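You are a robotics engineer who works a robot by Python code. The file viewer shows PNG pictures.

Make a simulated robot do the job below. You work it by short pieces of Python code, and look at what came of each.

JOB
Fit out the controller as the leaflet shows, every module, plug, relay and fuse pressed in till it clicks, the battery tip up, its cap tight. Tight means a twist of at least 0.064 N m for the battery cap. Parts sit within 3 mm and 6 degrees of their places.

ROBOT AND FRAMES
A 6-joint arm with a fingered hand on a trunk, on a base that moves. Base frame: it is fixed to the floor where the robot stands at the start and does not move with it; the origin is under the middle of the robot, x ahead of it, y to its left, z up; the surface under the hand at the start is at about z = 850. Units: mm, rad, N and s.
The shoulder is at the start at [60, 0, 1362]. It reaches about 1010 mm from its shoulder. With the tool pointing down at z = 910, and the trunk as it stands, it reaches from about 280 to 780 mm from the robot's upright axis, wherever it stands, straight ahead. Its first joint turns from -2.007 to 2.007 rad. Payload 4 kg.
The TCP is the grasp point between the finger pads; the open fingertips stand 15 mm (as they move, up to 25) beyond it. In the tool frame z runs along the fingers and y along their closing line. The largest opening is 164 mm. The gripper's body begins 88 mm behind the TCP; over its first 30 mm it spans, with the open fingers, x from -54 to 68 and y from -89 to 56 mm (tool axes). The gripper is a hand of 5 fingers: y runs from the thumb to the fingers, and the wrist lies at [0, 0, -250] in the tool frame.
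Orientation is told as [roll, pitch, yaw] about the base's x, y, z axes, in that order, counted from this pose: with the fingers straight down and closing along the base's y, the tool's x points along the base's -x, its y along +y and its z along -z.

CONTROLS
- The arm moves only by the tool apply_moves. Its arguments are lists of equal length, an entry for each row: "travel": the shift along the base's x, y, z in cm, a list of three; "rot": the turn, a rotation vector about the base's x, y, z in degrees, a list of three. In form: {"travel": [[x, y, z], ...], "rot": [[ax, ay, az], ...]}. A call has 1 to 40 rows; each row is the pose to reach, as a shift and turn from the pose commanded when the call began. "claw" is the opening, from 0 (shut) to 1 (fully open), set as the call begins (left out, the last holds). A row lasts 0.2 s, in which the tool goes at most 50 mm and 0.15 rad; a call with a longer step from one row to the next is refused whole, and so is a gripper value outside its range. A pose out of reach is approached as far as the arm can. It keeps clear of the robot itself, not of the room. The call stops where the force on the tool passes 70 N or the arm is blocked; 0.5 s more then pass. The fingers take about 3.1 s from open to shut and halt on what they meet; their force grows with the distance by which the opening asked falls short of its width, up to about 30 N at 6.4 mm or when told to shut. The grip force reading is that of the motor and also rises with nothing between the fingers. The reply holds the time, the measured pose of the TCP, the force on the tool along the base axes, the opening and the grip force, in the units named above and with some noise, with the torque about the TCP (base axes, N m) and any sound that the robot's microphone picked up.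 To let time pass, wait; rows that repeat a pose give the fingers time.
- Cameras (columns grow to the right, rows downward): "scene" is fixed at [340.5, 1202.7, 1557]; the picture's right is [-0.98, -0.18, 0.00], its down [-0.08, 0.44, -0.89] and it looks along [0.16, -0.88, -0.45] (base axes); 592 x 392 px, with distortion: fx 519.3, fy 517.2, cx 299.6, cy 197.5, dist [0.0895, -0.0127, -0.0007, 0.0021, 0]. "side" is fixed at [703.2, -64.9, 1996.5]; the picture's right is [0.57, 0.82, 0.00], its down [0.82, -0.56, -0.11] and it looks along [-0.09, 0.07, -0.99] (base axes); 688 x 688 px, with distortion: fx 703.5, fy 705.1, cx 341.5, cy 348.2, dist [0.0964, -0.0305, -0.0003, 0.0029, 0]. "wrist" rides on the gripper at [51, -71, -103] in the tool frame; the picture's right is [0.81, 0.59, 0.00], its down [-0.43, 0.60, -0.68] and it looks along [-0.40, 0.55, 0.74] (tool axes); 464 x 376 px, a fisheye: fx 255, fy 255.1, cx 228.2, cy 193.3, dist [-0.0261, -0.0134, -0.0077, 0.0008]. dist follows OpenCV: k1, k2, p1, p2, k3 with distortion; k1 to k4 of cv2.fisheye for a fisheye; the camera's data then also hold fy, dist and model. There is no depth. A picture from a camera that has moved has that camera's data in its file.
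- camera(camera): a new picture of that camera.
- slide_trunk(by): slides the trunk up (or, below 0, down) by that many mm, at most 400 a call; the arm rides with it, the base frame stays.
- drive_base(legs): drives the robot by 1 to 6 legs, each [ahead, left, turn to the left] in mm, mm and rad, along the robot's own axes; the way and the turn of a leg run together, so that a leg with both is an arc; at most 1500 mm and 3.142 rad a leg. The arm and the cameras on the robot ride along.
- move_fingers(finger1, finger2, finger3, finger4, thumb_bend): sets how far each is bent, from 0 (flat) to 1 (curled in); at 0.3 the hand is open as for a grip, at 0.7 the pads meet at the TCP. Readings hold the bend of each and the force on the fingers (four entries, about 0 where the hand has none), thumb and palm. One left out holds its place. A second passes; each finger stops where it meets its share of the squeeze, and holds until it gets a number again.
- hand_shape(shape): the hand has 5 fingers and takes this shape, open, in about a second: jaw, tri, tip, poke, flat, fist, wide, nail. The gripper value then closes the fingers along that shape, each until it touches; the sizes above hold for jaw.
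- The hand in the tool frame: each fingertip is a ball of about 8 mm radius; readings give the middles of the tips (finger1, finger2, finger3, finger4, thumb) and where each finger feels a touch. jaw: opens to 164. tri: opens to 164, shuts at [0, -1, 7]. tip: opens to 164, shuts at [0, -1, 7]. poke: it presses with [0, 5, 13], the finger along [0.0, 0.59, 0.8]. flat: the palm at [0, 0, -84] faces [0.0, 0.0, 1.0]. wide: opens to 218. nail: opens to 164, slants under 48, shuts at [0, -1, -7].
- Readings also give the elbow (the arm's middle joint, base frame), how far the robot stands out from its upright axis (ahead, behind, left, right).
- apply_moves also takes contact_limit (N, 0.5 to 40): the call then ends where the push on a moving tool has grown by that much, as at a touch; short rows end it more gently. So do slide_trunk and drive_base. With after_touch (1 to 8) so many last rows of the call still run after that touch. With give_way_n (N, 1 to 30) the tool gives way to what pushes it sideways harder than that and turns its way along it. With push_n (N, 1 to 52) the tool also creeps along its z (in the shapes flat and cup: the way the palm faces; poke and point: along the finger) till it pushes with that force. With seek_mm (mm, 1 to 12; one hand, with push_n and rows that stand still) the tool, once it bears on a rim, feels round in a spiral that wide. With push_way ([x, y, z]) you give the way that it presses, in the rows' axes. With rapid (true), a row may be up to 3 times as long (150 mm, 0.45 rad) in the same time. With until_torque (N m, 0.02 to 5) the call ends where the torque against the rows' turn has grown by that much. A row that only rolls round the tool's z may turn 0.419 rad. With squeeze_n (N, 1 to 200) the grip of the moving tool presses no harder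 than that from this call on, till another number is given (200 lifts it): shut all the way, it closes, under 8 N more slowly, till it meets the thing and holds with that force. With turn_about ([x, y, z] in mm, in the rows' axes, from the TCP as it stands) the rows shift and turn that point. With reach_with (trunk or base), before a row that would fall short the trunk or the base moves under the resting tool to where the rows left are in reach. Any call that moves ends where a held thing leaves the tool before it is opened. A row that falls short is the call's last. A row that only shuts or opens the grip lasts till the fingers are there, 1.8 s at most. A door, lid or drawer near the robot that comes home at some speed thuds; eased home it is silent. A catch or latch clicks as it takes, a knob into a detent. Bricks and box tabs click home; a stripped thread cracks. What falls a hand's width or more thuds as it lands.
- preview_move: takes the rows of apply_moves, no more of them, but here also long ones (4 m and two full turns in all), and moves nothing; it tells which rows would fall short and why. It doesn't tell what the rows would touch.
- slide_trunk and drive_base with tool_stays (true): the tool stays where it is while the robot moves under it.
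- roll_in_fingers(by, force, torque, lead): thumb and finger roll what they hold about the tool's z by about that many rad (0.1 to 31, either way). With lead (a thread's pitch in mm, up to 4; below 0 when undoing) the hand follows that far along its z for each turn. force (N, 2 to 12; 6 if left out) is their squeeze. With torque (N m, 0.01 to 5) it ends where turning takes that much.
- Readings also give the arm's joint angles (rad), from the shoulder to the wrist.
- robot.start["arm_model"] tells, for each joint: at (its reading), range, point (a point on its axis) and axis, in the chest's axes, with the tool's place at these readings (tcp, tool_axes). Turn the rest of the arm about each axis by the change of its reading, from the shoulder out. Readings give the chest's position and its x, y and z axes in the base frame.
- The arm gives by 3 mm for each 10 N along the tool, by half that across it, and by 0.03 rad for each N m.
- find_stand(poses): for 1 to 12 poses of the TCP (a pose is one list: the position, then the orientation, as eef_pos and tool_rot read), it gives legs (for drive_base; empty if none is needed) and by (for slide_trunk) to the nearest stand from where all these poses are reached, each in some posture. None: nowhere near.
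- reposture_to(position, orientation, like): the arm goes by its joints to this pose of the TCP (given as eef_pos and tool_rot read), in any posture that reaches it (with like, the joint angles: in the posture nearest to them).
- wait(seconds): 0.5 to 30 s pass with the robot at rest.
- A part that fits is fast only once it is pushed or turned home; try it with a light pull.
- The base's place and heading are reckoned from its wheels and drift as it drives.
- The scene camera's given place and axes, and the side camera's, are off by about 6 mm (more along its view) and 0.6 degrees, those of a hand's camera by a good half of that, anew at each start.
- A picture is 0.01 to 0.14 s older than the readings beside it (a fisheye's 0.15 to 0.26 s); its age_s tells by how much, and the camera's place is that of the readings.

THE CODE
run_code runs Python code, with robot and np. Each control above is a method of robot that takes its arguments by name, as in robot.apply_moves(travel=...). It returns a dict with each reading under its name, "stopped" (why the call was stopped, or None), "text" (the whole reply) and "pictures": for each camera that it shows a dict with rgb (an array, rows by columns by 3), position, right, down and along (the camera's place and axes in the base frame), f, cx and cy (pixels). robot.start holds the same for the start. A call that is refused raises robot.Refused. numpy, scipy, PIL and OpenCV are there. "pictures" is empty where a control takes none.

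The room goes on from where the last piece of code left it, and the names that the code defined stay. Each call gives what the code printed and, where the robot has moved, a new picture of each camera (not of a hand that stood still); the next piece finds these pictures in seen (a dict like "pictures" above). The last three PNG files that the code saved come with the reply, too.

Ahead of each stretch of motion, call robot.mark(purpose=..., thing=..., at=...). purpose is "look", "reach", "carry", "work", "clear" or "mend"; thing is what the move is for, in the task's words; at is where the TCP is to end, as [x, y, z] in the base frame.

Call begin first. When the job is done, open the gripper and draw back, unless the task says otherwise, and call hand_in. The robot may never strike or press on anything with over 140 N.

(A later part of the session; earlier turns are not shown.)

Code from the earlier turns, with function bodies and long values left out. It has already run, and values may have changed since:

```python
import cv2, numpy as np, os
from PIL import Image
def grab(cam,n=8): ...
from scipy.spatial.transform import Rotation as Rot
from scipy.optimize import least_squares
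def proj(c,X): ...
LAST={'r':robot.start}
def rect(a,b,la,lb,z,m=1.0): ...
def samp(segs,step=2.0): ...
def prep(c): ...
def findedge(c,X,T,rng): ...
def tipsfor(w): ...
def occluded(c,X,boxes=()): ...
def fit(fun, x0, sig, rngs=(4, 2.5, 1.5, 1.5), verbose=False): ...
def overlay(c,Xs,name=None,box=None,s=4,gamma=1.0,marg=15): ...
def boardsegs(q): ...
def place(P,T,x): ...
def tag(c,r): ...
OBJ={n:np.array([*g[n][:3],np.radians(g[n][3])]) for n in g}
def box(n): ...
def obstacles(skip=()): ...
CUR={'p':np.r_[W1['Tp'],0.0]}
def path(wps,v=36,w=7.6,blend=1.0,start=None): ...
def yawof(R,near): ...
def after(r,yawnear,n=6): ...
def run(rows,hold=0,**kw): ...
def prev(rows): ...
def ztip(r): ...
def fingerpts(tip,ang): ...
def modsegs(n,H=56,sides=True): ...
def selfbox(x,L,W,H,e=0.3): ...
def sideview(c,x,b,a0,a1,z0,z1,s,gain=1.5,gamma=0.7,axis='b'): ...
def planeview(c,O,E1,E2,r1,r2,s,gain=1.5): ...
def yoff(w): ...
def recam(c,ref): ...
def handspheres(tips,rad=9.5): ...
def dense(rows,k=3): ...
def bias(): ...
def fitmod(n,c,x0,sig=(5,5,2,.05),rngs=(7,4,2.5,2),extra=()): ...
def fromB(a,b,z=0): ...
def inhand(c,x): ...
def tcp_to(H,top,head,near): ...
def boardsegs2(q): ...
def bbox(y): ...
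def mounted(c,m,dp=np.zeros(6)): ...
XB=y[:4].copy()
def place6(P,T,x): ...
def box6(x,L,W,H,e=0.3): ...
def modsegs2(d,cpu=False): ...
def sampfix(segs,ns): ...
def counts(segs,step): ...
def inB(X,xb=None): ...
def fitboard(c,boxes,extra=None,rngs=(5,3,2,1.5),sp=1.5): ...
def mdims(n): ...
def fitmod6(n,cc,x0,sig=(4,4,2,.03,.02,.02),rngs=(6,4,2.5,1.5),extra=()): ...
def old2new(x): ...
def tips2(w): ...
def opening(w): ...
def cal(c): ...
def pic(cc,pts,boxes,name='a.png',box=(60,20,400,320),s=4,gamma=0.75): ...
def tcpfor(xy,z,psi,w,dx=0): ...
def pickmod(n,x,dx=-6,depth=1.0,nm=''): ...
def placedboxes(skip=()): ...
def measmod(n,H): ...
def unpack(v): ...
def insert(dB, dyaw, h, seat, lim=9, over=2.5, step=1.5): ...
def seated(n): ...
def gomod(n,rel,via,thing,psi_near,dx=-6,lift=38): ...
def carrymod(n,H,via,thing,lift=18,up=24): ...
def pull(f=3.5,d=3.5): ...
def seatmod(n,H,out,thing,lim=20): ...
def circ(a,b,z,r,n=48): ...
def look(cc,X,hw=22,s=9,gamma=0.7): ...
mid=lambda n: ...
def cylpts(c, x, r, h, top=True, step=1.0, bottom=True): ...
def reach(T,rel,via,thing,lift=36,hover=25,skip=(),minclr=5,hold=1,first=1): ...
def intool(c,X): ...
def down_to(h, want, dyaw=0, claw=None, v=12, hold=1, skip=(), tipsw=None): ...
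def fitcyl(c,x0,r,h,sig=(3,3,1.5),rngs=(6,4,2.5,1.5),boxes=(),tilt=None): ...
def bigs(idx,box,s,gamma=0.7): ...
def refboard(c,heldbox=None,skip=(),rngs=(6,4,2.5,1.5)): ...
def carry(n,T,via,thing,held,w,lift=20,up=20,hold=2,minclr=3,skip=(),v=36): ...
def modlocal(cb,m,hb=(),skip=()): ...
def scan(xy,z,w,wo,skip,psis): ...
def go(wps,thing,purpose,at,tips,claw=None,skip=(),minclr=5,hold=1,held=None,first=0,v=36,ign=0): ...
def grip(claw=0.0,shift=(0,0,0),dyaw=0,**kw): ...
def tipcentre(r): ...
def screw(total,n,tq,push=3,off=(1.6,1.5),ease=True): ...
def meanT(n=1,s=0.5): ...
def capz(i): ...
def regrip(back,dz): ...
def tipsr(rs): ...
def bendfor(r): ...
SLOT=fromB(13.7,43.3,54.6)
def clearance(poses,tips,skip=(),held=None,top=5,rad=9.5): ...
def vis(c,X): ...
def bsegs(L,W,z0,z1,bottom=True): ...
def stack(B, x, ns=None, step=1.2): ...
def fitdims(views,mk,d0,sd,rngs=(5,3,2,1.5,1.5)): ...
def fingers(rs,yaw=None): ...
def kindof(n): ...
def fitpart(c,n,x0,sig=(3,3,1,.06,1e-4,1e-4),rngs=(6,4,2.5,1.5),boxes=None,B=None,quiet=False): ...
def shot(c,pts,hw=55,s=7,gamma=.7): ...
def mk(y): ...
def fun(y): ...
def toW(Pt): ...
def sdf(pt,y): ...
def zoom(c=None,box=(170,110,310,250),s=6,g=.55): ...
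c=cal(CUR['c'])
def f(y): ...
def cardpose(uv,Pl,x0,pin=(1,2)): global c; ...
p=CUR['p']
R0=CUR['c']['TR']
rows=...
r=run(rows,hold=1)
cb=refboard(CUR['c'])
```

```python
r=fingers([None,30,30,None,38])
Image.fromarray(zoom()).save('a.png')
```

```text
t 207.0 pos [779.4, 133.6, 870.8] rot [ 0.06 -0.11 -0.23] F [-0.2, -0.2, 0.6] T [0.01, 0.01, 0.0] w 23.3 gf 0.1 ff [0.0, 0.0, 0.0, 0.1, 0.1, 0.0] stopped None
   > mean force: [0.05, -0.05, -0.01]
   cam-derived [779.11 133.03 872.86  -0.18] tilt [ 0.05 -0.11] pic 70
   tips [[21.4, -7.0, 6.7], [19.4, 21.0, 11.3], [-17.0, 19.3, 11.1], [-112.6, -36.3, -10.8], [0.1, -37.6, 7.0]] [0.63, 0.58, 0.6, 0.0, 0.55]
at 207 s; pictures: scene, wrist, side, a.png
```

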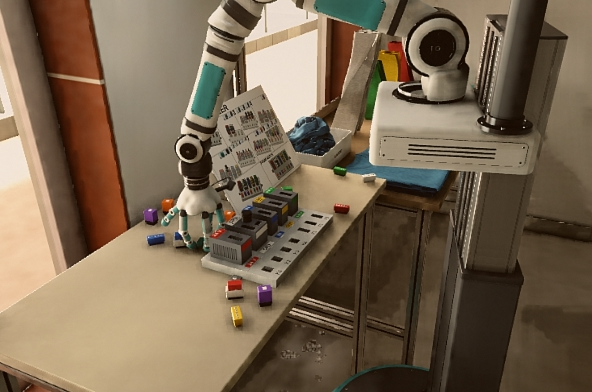

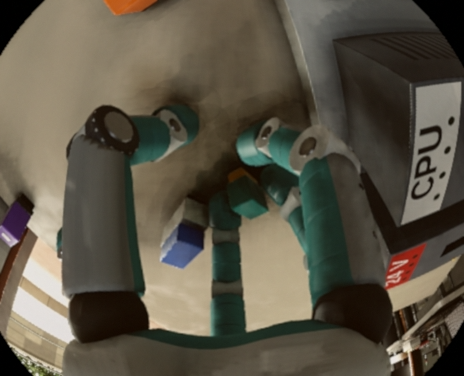

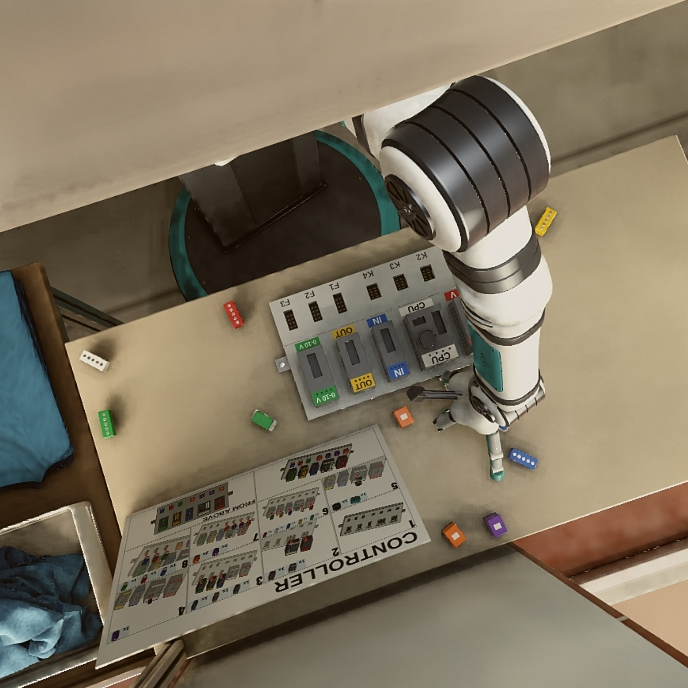

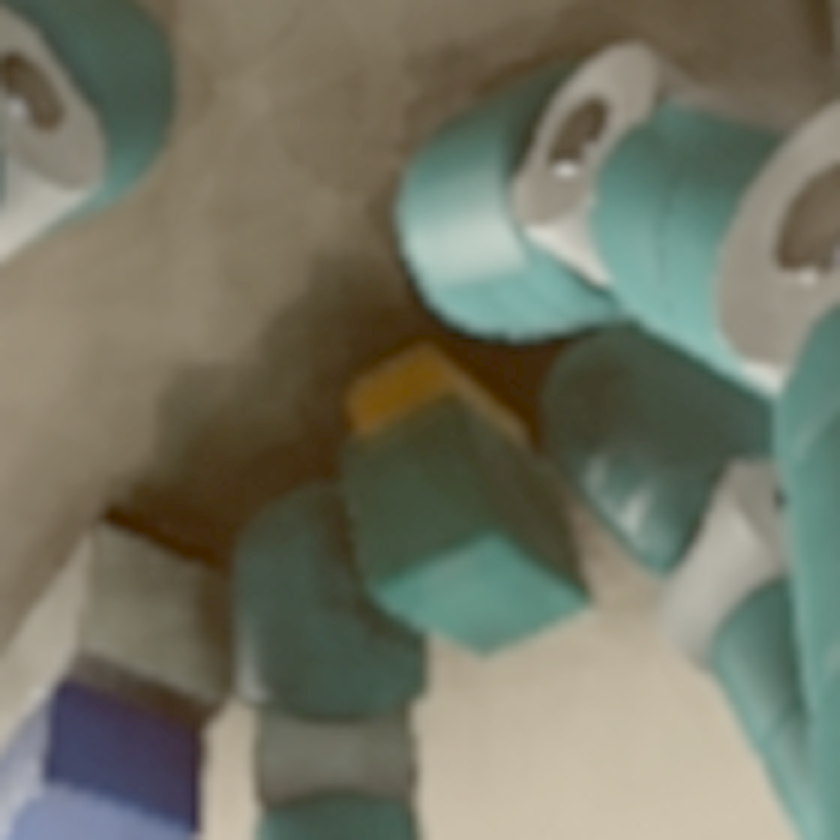

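```python
w=tag(grab('wrist',8),LAST['r']); print(w.get('age_s'), np.abs(w['f32']-CUR['c']['f32'])[160:225,220:275].mean())
y=cardpose([[497,532],[368,598],[592,600],[485,655],[343,448],[462,397],[348,385],[425,342]],[[6.3,-10.6,0],[-6.3,-10.6,0],[6.3,10.6,0],[-6.3,10.6,0],[-6.3,-10.6,16.2],[6.3,-10.6,16.2],[-5,-9,24.2],[5,-9,24.2]],[0,20,-1,0.3,0,0],pin=())
print([sdf(CUR['c']['tips'][k],y) for k in (1,2)])
sg=grab('scene',12); b=(255*(cv2.resize(sg['rgb'][215:275,170:230],None,fx=14,fy=14,interpolation=cv2.INTER_CUBIC)/255.)**0.7).astype(np.uint8)
Image.fromarray(np.hstack([zoom(w),b])).save('a.png')
```

```text
0.213 2.6348755
[-0.11 22.1  -1.92] [19.32 -0.19  1.08] 7.1392509158069535
 foot [[0.1, 5.6, 17.9], [-0.3, 22.6, 23.9]] com [-0.11 18.3   8.94]
[np.float64(13.370770432268706), np.float64(10.654479881401155)]
at 207 s; pictures: a.png
```

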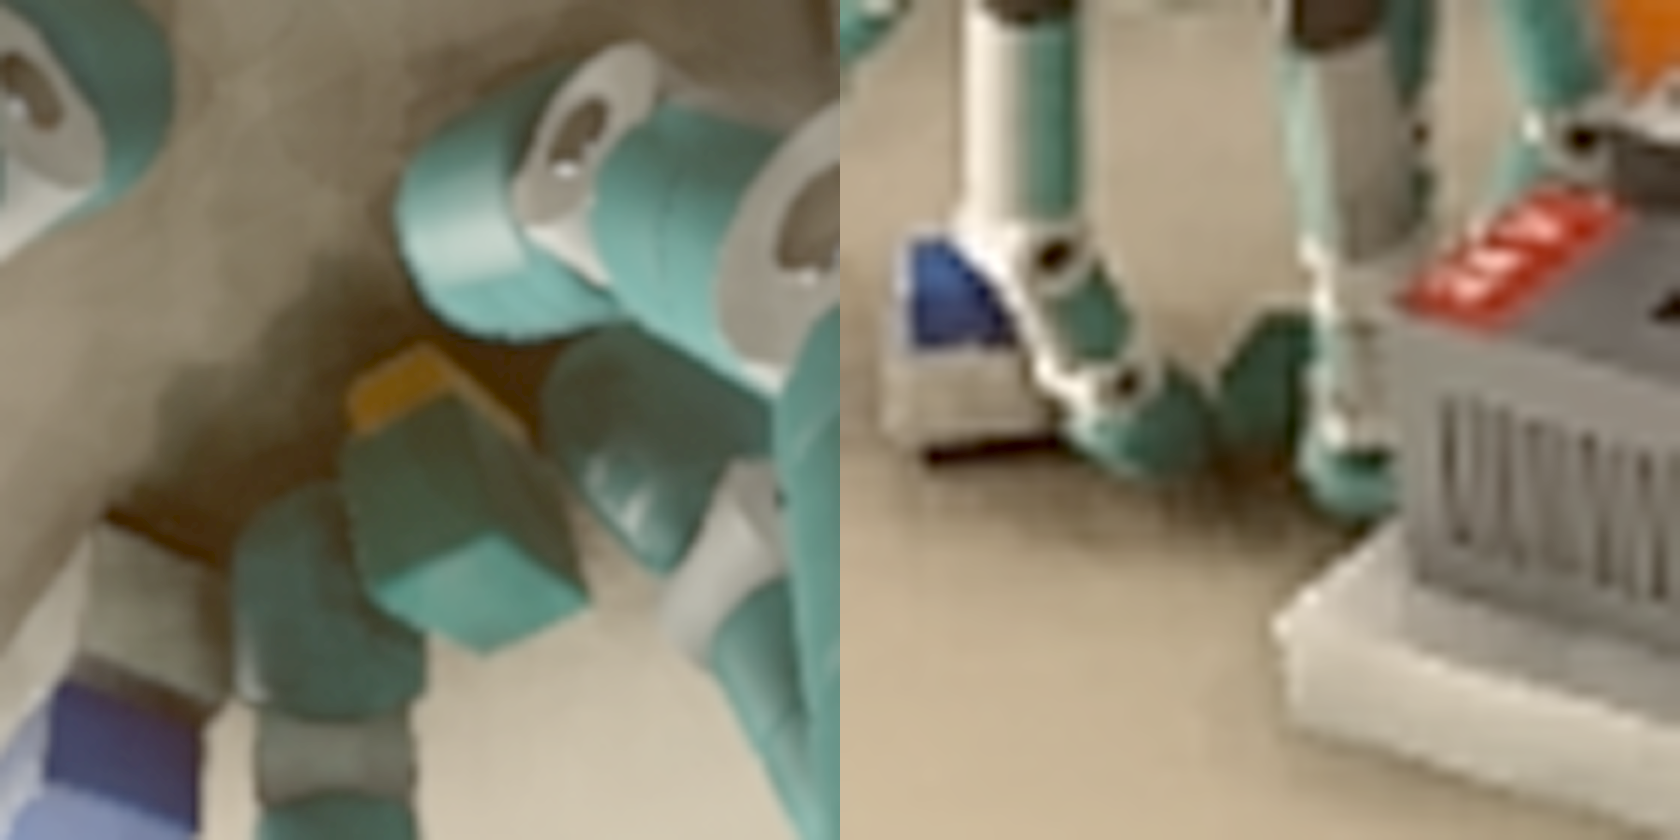

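```python
r=robot.wait(seconds=0.5); after(r,0); print(r['fingertips'],r['bend'])
cb=refboard(CUR['c']); y=fitpart(cb,'card',np.r_[777.5,146,874.6,0],sig=(4,4,.3,.1,1e-4,1e-4),rngs=(9,6,4,2.5,1.5))
Image.fromarray(shot(cb,[fitpart.pts],hw=60,s=7,gamma=.55)).save('a.png')
```

```text
t 207.6 pos [779.4, 133.6, 870.8] rot [ 0.06 -0.11 -0.23] F [-0.8, -0.1, 0.0] T [-0.03, 0.01, -0.02] w 23.4 gf 0.0 ff [0.1, 0.1, 0.1, 0.0, 0.1, 0.0] stopped None
   > mean force: [0.01, 0.09, 0.07]
   cam-derived [779.12 132.93 872.96  -0.18] tilt [ 0.05 -0.11] pic 71
[[21.4, -7.0, 6.7], [19.0, 25.0, 11.9], [-16.5, 23.2, 10.6], [-112.6, -36.3, -10.8], [-0.6, -39.3, 7.4]] [0.63, 0.57, 0.58, 0.0, 0.55]
   board fit: cam shift [-1.14 -0.05 -0.84] [ 0.07  0.04 -0.17] n 244 mad 0.12
   card [777.55 145.15 874.88] [ 1.92 -0.   -0.  ] mad 0.22 84 | hand [ 0.5  12.27 -2.73  2.27] | board [149.09  97.87   2.39]
at 208 s; pictures: scene, wrist, side, a.png
```

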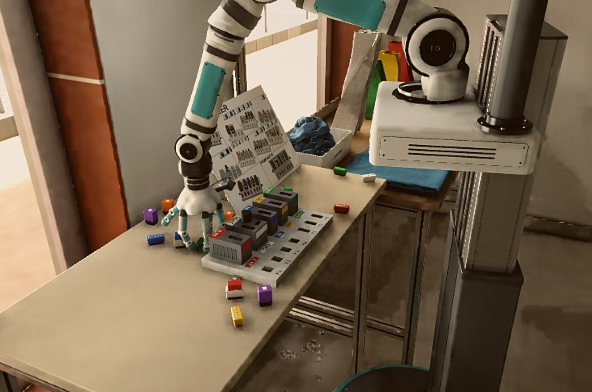

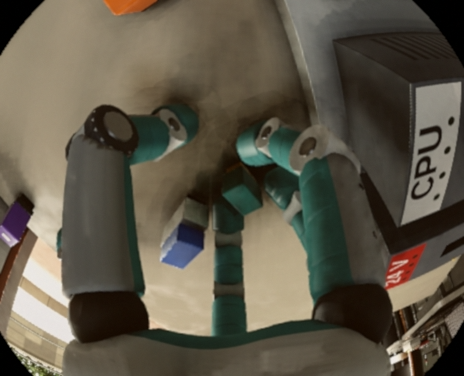

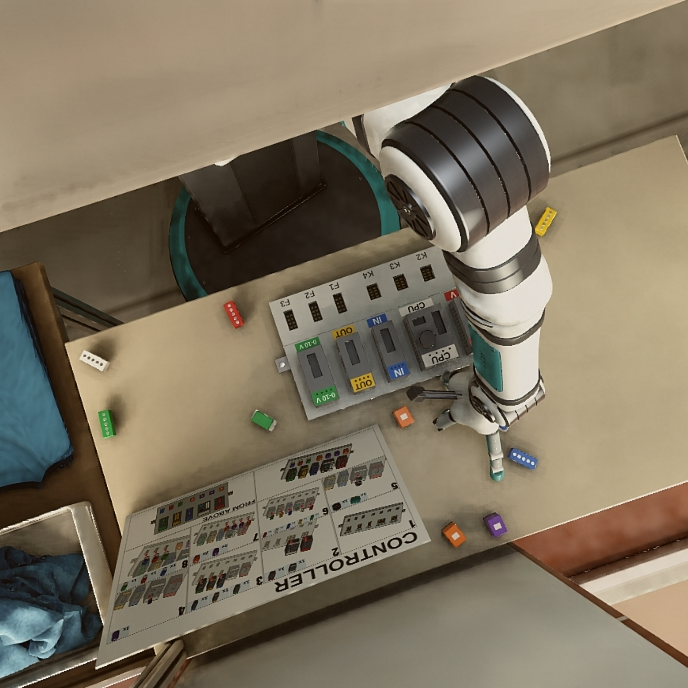

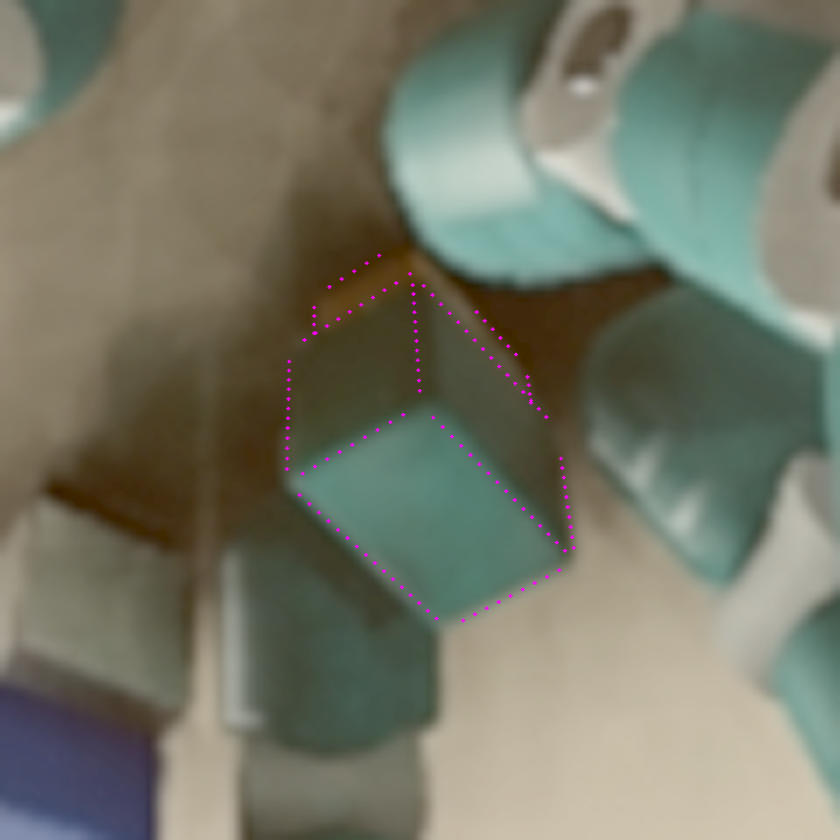

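```python
OBJ['card']=np.r_[y[:2],874.6,np.radians(1.0)]
p=CUR['p']; d=CUR['c']['TR']@np.array([0.4,12.2+11.5,-2.6-2.0]); rows=path([p+np.r_[d,1.2]],v=9)
print(rows[-1],clearance(dense(rows),CUR['c']['tips'],skip=['card']))
robot.mark(purpose='reach',thing='card',at=[float(v) for v in rows[-1,:3]])
r=run(rows); r=fingers([None,14,14,None,None])
cb=refboard(CUR['c']); y=fitpart(cb,'card',OBJ['card'],sig=(3,3,.3,.1,1e-4,1e-4))
Image.fromarray(shot(cb,[fitpart.pts],hw=60,s=7,gamma=.55)).save('a.png')
```

```text
[778.95 156.42 877.     1.2 ] [('fblue', (1.2, 'f3', 0)), ('table', (1.2, 'f2', 0)), ('cpu', (6.2, 'f1', 14)), ('m24', (7.8, 'f2', 14)), ('board', (8.1, 'f2', 14))]
t 209.1 pos [778.5, 158.2, 875.7] rot [-0.06  0.06  0.74] F [0.6, 0.0, 0.0] T [-0.01, 0.02, -0.04] w 23.4 gf 0.0 ff [0.1, 0.1, 0.0, 0.0, 0.0, 0.1] stopped None
   > joints allow a turn about the tool's z of: [4.363, -1.396]
   cam-derived [776.89 157.72 876.16   0.85] tilt [-0.13  0.09] pic 72
t 210.4 pos [777.9, 157.6, 875.9] rot [-0.06  0.06  0.74] F [-1.1, -0.3, 0.5] T [0.02, -0.02, 0.01] w 23.4 gf 0.0 ff [0.0, 0.0, 0.0, 0.0, 0.0, 0.0] stopped None
   > mean force: [0.01, 0.4, 0.06]
   cam-derived [778.16 157.47 877.14   0.82] tilt [-0.08  0.07] pic 73
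   tips [[21.4, -7.0, 6.7], [18.1, 25.1, 10.2], [-16.1, 22.0, 9.2], [-112.6, -36.3, -10.8], [-0.6, -39.3, 7.4]] [0.63, 0.58, 0.6, 0.0, 0.55]
   board fit: cam shift [-1.51 -0.64 -0.81] [ 0.08 -0.02 -0.06] n 197 mad 0.22
   card [777.59 145.44 874.88] [-0.2  0.  -0. ] mad 0.15 85 | hand [ -0.79 -11.4    1.44  -0.96] | board [149.06  98.16   2.39]
at 210 s; pictures: scene, wrist, side, a.png
```

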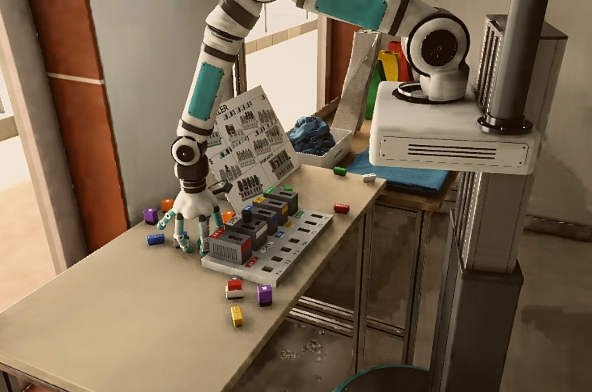

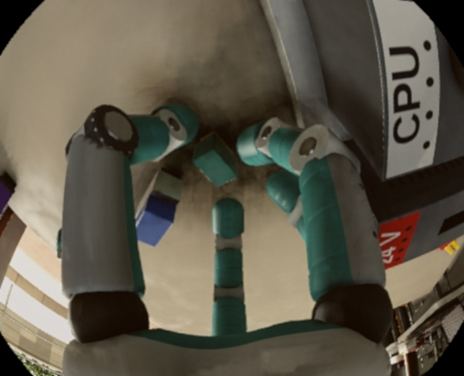

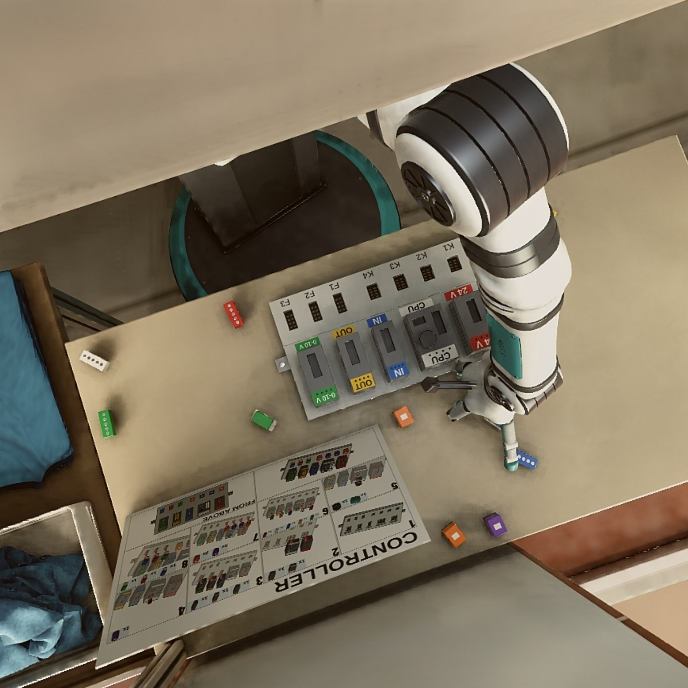

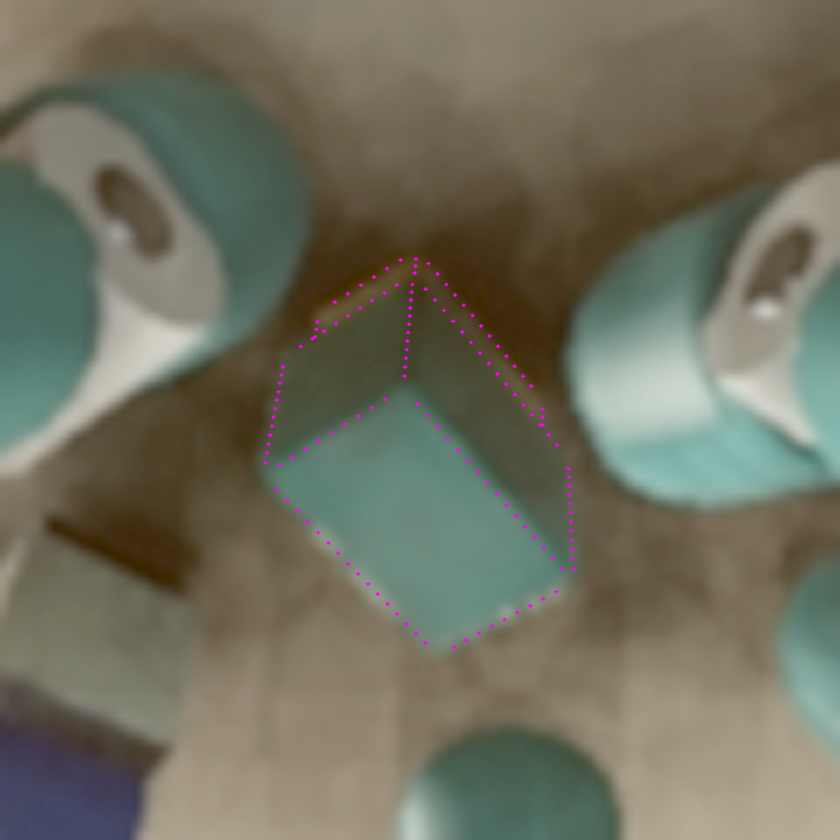

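```python
r=robot.wait(seconds=1.5); after(r,0); print(r['fingertips'],r['bend'])
Image.fromarray(zoom(box=(150,90,310,250),s=5)).save('a.png')
```

```text
t 211.9 pos [777.9, 157.6, 875.9] rot [-0.06  0.06  0.74] F [0.0, -0.5, 0.5] T [0.01, -0.01, -0.01] w 23.4 gf 0.0 ff [0.1, 0.0, 0.1, 0.0, 0.1, 0.0] stopped None
   > mean force: [0.26, 0.07, 0.08]
   cam-derived [778.17 157.47 877.14   0.82] tilt [-0.08  0.07] pic 74
[[21.4, -7.0, 6.7], [8.9, 11.6, 6.6], [-8.2, 11.1, 6.1], [-112.6, -36.3, -10.8], [-0.6, -39.3, 7.4]] [0.63, 0.67, 0.67, 0.0, 0.55]
at 212 s; pictures: scene, wrist, side, a.png
```

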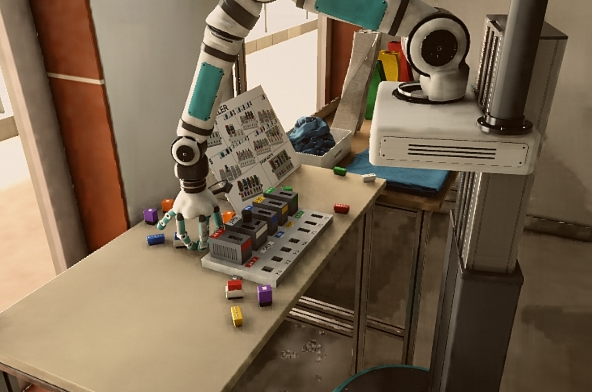

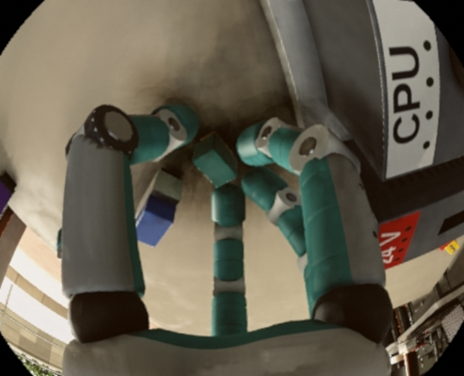

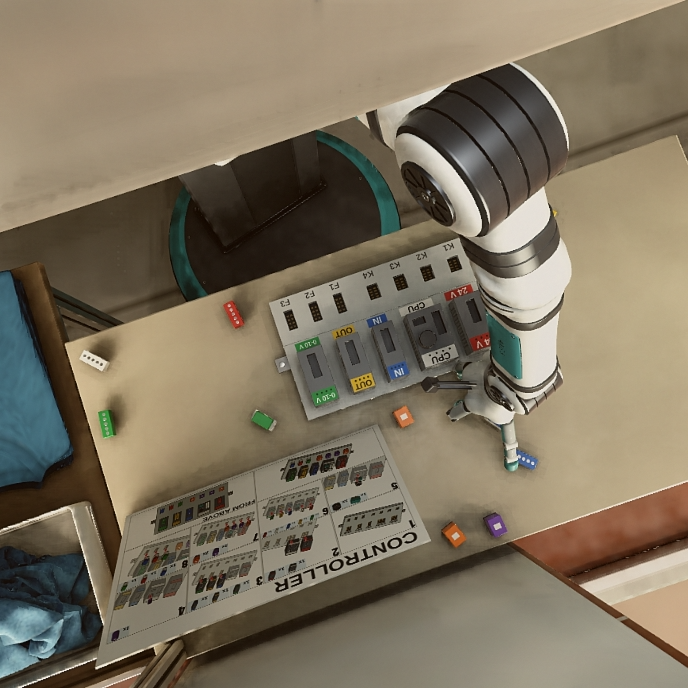

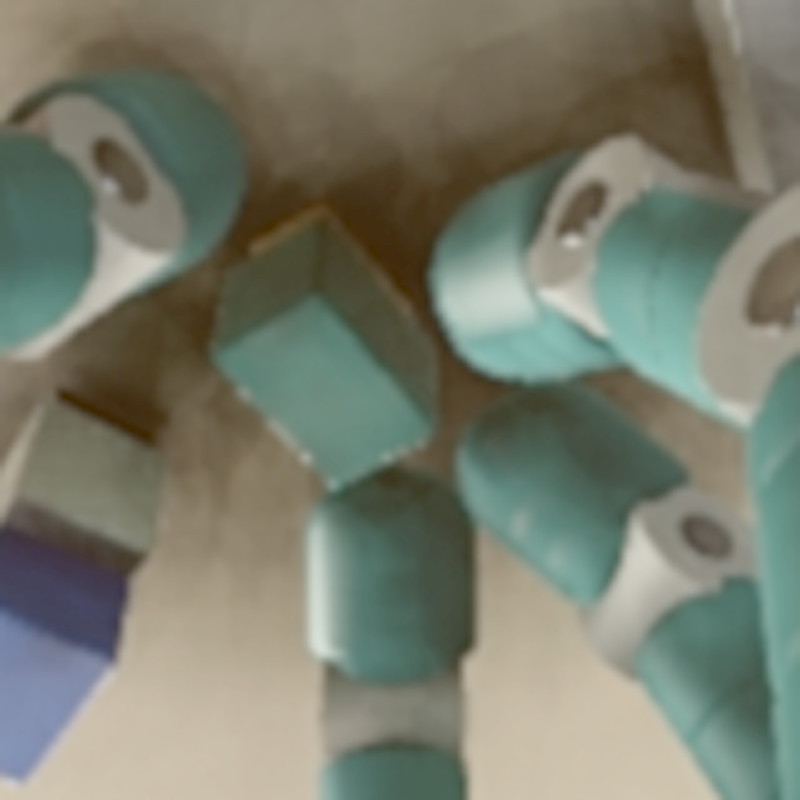

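```python
p=CUR['p']; d=CUR['c']['TR']@np.array([-1.1,-4.0,0]); r=run([p+np.r_[d*0.5,-0.3],p+np.r_[d,-0.6]],squeeze_n=7.5)
r=fingers([None,None,None,None,23.5])
Image.fromarray(zoom(box=(150,90,310,250),s=5)).save('a.png')
```

```text
t 212.6 pos [779.4, 152.7, 877.1] rot [-0.11  0.17  0.23] F [0.1, -0.6, -0.1] T [0.0, -0.02, -0.01] w 23.4 gf 0.1 ff [0.1, 0.0, 0.1, 0.0, 0.1, 0.1] stopped None
   > joints allow a turn about the tool's z of: [4.363, -1.396]
   cam-derived [778.83 152.4  876.2    0.28] tilt [-0.19  0.07] pic 75
t 213.9 pos [779.3, 152.8, 877.0] rot [-0.11  0.17  0.23] F [0.1, -0.1, -0.6] T [-0.03, 0.02, 0.01] w 13.1 gf 0.8 ff [0.1, 0.2, 0.2, 0.0, 0.4, 0.0] stopped None
   > mean force: [-0.13, -0.04, -0.17]
   > touch: [-, -, -, -, [0.5, -18.2, 6.5]]
   cam-derived [778.74 152.59 876.19   0.3 ] tilt [-0.21  0.05] pic 76
   tips [[21.4, -7.0, 6.7], [8.9, 11.6, 6.6], [-7.9, 11.6, 6.5], [-112.6, -36.3, -10.8], [0.3, -25.2, 6.8]] [0.63, 0.67, 0.67, 0.0, 0.62]
at 214 s; pictures: scene, wrist, side, a.png
```

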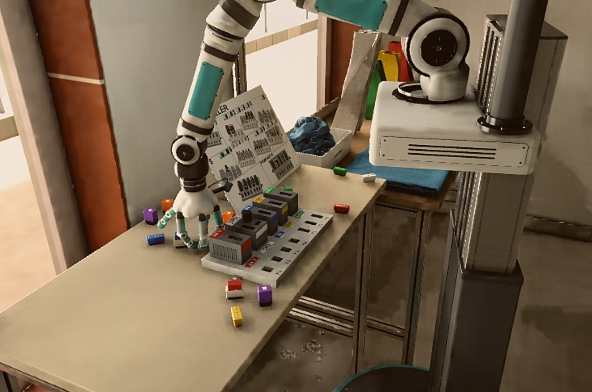

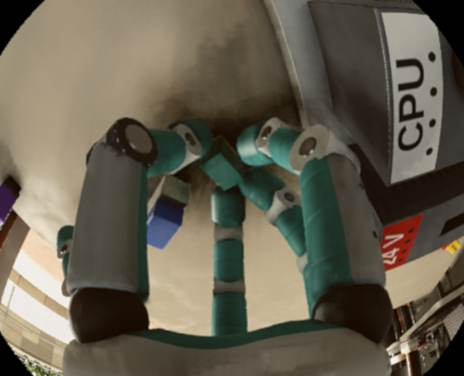

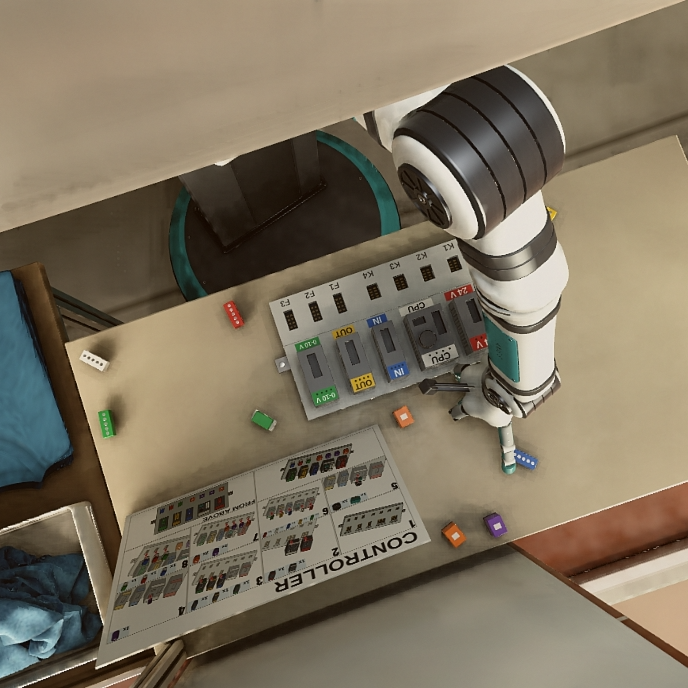

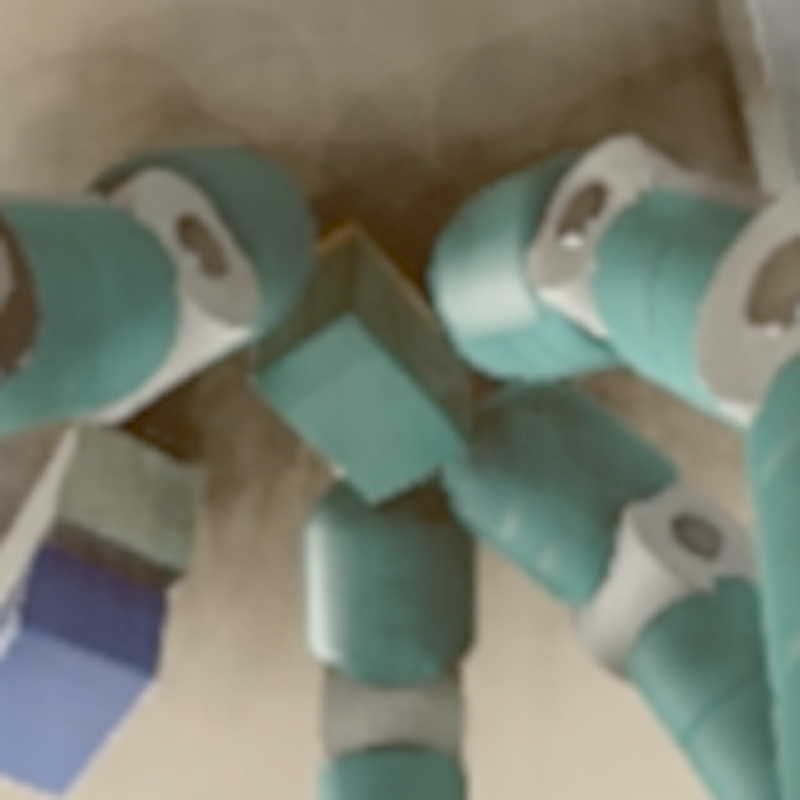

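```python
r=robot.wait(seconds=0.8); after(r,0); print(r['fingertips'],r['bend'])
Image.fromarray(zoom(box=(150,90,310,250),s=5)).save('a.png')
```

```text
t 214.7 pos [779.3, 152.8, 877.1] rot [-0.11  0.17  0.23] F [0.1, -0.2, 0.7] T [-0.02, 0.01, -0.03] w 12.6 gf 0.8 ff [0.0, 0.5, 0.3, 0.0, 0.9, 0.0] stopped None
   > mean force: [-0.35, 0.11, 0.0]
   > touch: [-, [7.9, 5.2, 7.4], [-5.4, 4.1, 5.8], -, [0.1, -17.0, 6.6]]
   cam-derived [778.74 152.59 876.19   0.3 ] tilt [-0.21  0.05] pic 77
[[21.4, -7.0, 6.7], [8.0, 12.6, 7.0], [-7.9, 11.6, 6.5], [-112.6, -36.3, -10.8], [-0.4, -23.8, 6.9]] [0.63, 0.67, 0.67, 0.0, 0.62]
at 215 s; pictures: scene, wrist, side, a.png
```

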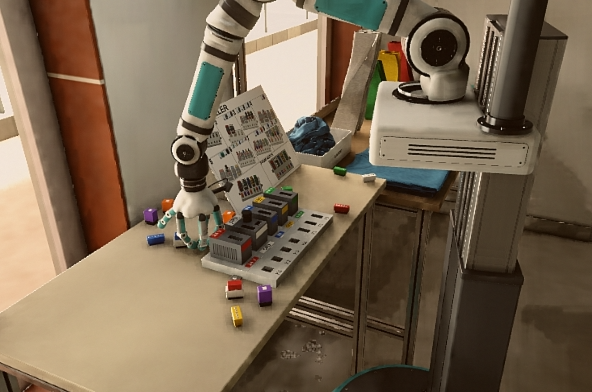

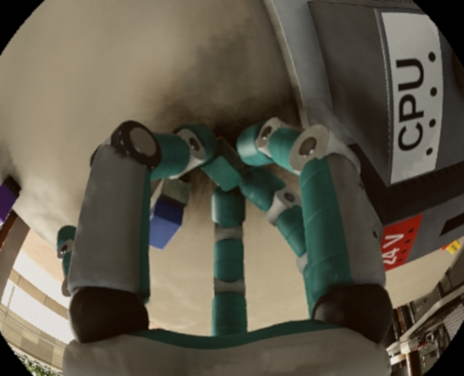

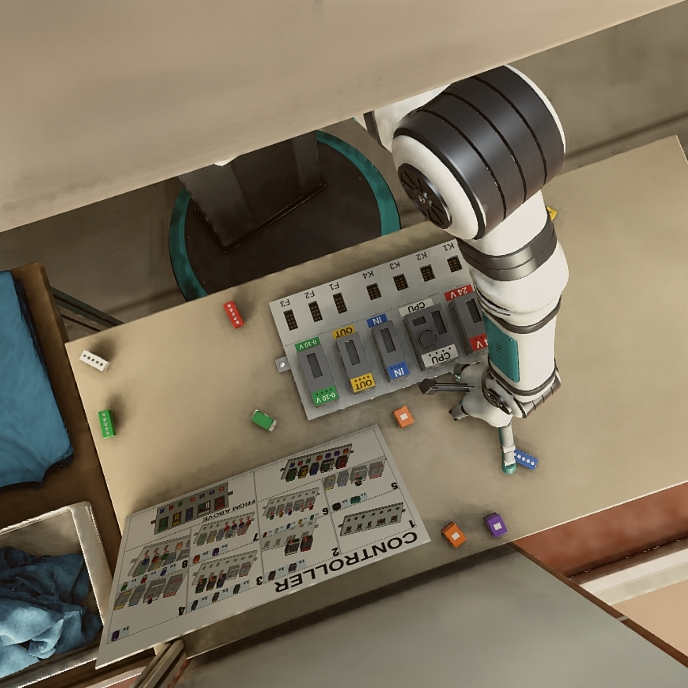

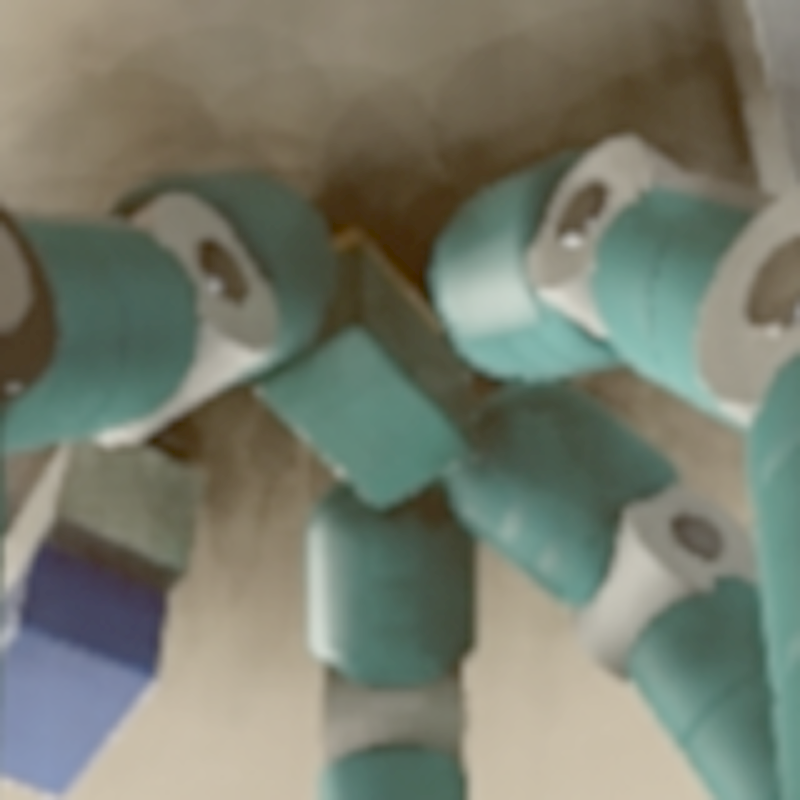

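```python
r=fingers([None,10.5,10.5,None,20.5])
Image.fromarray(zoom(box=(150,90,310,250),s=5)).save('a.png')
```

```text
t 215.6 pos [779.4, 153.0, 877.5] rot [-0.11  0.17  0.23] F [1.0, 0.5, 1.2] T [0.01, 0.0, 0.01] w 12.5 gf 4.0 ff [0.0, 2.1, 2.6, 0.0, 3.5, 0.0] stopped None
   > mean force: [0.06, -0.05, 1.51]
   > touch: [-, [7.3, 5.2, 8.3], [-5.2, 4.9, 6.9], -, [-0.5, -17.7, 7.8]]
   cam-derived [778.83 152.81 876.6    0.31] tilt [-0.2   0.05] pic 78
   tips [[21.4, -7.0, 6.7], [7.9, 10.9, 8.1], [-7.6, 9.9, 6.4], [-112.6, -36.3, -10.8], [0.0, -23.6, 7.8]] [0.63, 0.67, 0.67, 0.0, 0.63]
at 216 s; pictures: scene, wrist, side, a.png
```

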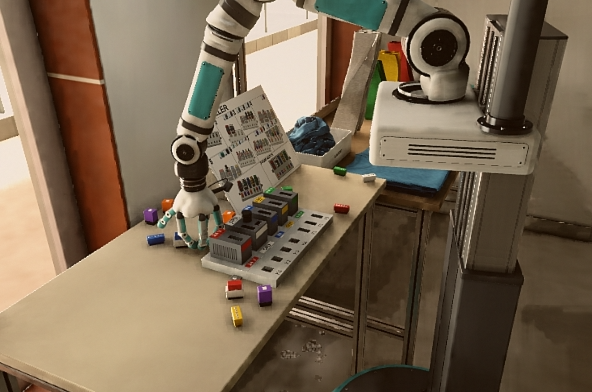

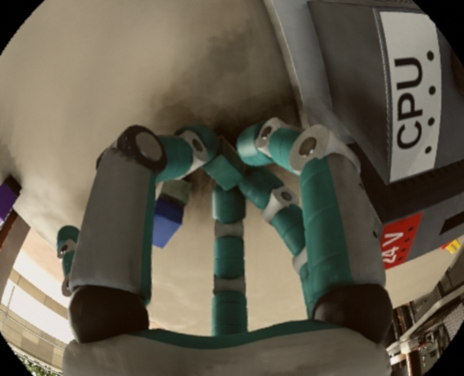

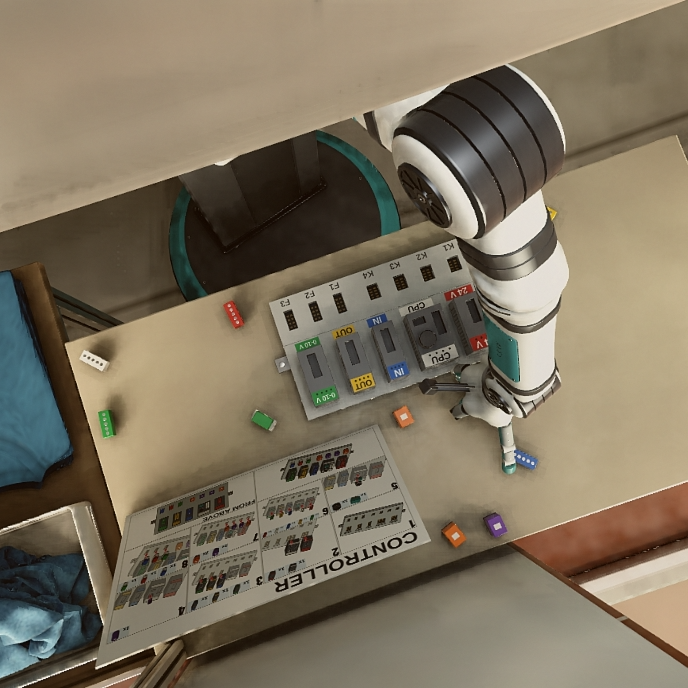

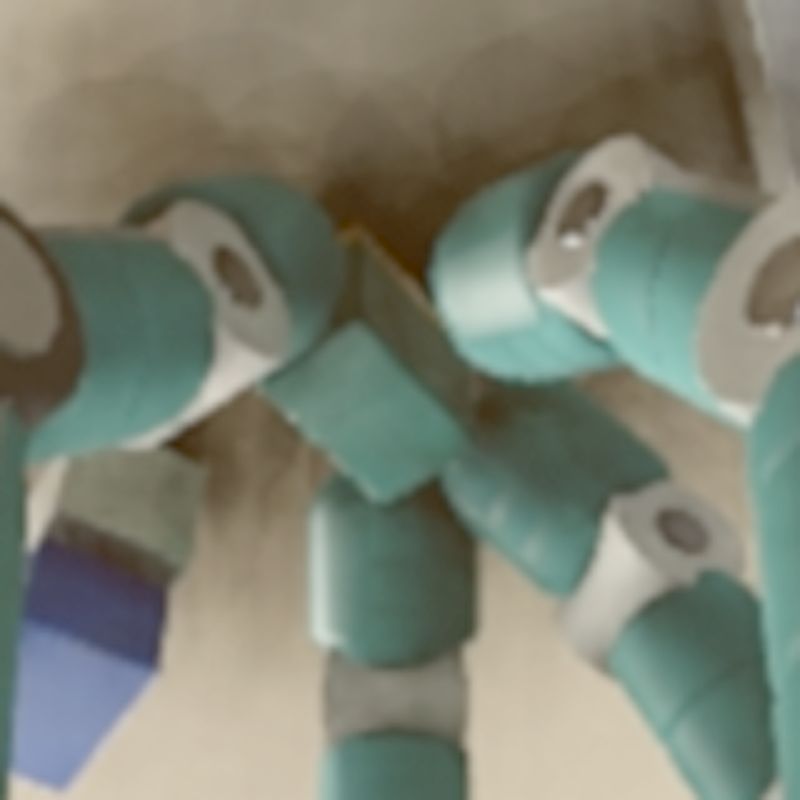

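```python
cb=refboard(CUR['c']); y=fitpart(cb,'card',OBJ['card'],sig=(3,3,.3,.1,.03,.03)); H=inhand(cb,y); H[2]+=1.0
T=tcp_to(H,SLOT+[0,0,24.4+5],np.degrees(XB[3]),-15); print(H,T)
p=CUR['p']; rows=path([p+[0,0,30,0],[p[0]-3,p[1],975,-3],[720,145,997,-10],[T[0]+8,T[1],992,T[3]],T+[0,0,16,0],T],v=30)
held=(np.array([-6.4,-17.5,2]),np.array([6.4,4,27]))
print(len(rows),clearance(dense(rows)[4:],CUR['c']['tips'],skip=['card','table','bat','neck'],held=held))
robot.mark(purpose='carry',thing='card',at=[float(v) for v in T[:3]])
r=run(rows,hold=2); print(r['fingertips'])
Image.fromarray(zoom(box=(130,70,330,270),s=5)).save('a.png')
```

```text
board fit: cam shift [-0.71 -0.07  0.75] [ 0.08  0.07 -0.01] n 201 mad 0.21
   card [777.49 146.67 874.91] [ 0.1   0.34 -0.58] mad 0.18 47 | hand [ 0.66 -6.05  2.46 -0.19] | board [148.64  99.32   2.42]
[ 0.66 -6.05  3.46 -0.19] [634.81 133.41 959.94 -14.91]
11 [('cpu', (5.9, 'held', 28)), ('cap', (5.9, 'held', 23)), ('fblue', (12.4, 'f3', 0)), ('m24', (20.1, 'f2', 0)), ('mIN', (23.3, 'f5', 28))]
t 218.4 pos [635.0, 133.2, 960.4] rot [  0.11   0.06 -15.13] F [-0.2, -0.5, 0.9] T [0.03, 0.0, 0.01] w 12.5 gf 3.6 ff [0.1, 1.9, 2.3, 0.0, 3.6, 0.1] stopped None
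   > mean force: [0.06, -0.26, 0.15]
   > touch: [-, [7.2, 5.0, 8.1], [-4.8, 5.9, 7.1], -, [0.2, -17.4, 8.1]]
   > joints allow a turn about the tool's z of: [4.189, -1.745]
   cam-derived [635.02 132.33 960.65 -15.28] tilt [0.11 0.04] pic 79
[[21.4, -7.0, 6.7], [7.9, 10.9, 8.1], [-7.6, 9.9, 6.4], [-112.6, -36.3, -10.8], [0.0, -23.6, 7.8]]
at 218 s; pictures: scene, wrist, side, a.png
```

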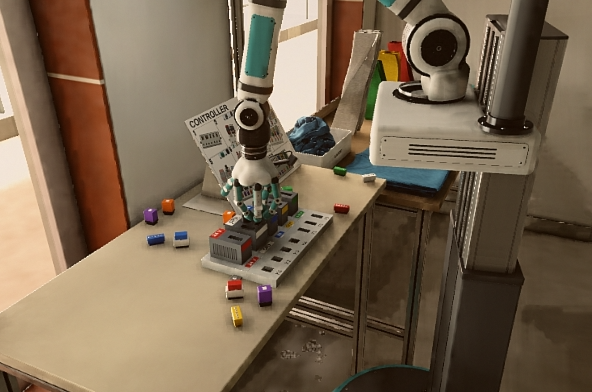

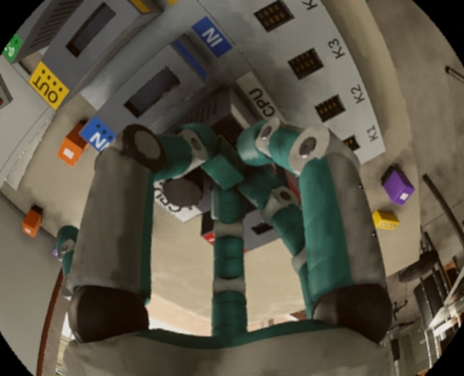

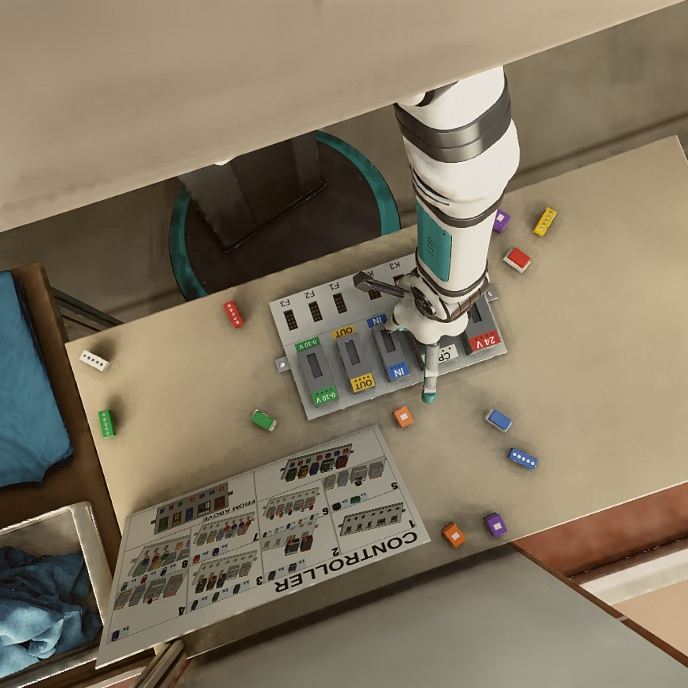

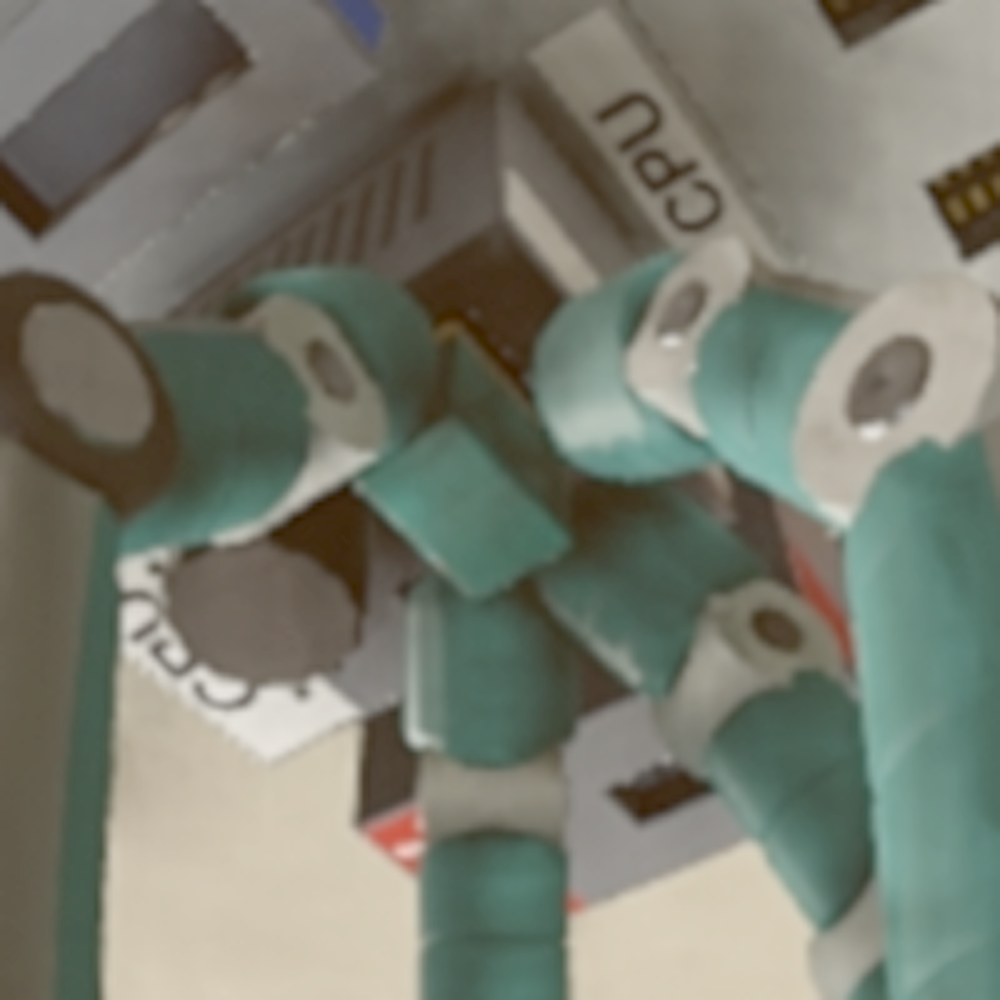

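```python
def heldpose(c,H): return np.r_[c['Tp']+c['TR']@H[:3],np.radians(H[3]+yawof(c['TR'],0))]
c=cal(CUR['c']); x0=heldpose(c,H); hbx=selfbox(x0,14,23,26,-1)
cb=refboard(CUR['c'],hbx,skip=['card']); xc=modlocal(cb,'cpu',[hbx],['card'])
slot=place6(np.array([[-27.8,-12.2,0]]),np.zeros((1,3)),xc)[0][0]; print('slot',inB(slot))
for hz,sg in ((2.5,(2,2,.02)),(3.5,(2,2,.02)),(3,(.1,.1,2))):
    y=fitpart(cb,'card',heldpose(cb,np.r_[H[:2],hz,H[3]]),sig=(*sg,.05,.03,.03),rngs=(4,2.5,1.5))
    foot=place6(np.array([[0,0,-24.4]]),np.zeros((1,3)),y)[0][0]; print('      foot-slot',inB(foot)-inB(slot),'top-slot',inB(y)-inB(slot),'dyaw',np.degrees(y[3]-xc[3]))
S=rect(-27.8,-12.2,10.6,18.4,0,0); Ps=place6(*sampfix(S,counts(S,1)),xc)[0]
Image.fromarray(overlay(cb,[fitpart.pts,Ps,refboard.pts],None,box=(160,80,290,210),s=8,gamma=.55)).save('a.png')
```

```text
board fit: cam shift [-1.73 -0.13 -0.22] [ 0.1  -0.17  0.05] n 633 mad 0.17
   cpu [662.49 131.63 927.15] [-15.79  -0.03  -0.23] n 104 mad 0.15 | board [41.53 54.84 54.66] dyaw -0.69
slot [13.59 42.98 54.54]
   card [631.4  125.83 957.91] [-14.97  -0.2    0.26] mad 0.15 46 | hand [ 0.16 -6.66  2.5   0.25] | board [13.02 41.15 85.42]
      foot-slot [-0.65 -1.95  6.48] top-slot [-0.56 -1.83 30.88] dyaw 0.8175083859025166
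   card [632.22 126.47 956.91] [-15.31  -0.04   1.  ] mad 0.09 38 | hand [-0.47 -5.82  3.5  -0.08] | board [13.65 41.98 84.42]
      foot-slot [-0.34 -1.13  5.48] top-slot [ 0.06 -1.   29.88] dyaw 0.4784447092787355
   card [631.04 126.53 958.8 ] [-15.56  -1.46   0.07] mad 0.19 45 | hand [ 0.68 -6.07  1.61 -0.34] | board [12.5  41.73 86.31]
      foot-slot [-0.96 -1.86  7.38] top-slot [-1.09 -1.25 31.77] dyaw 0.227558609641564
at 218 s; pictures: a.png
```

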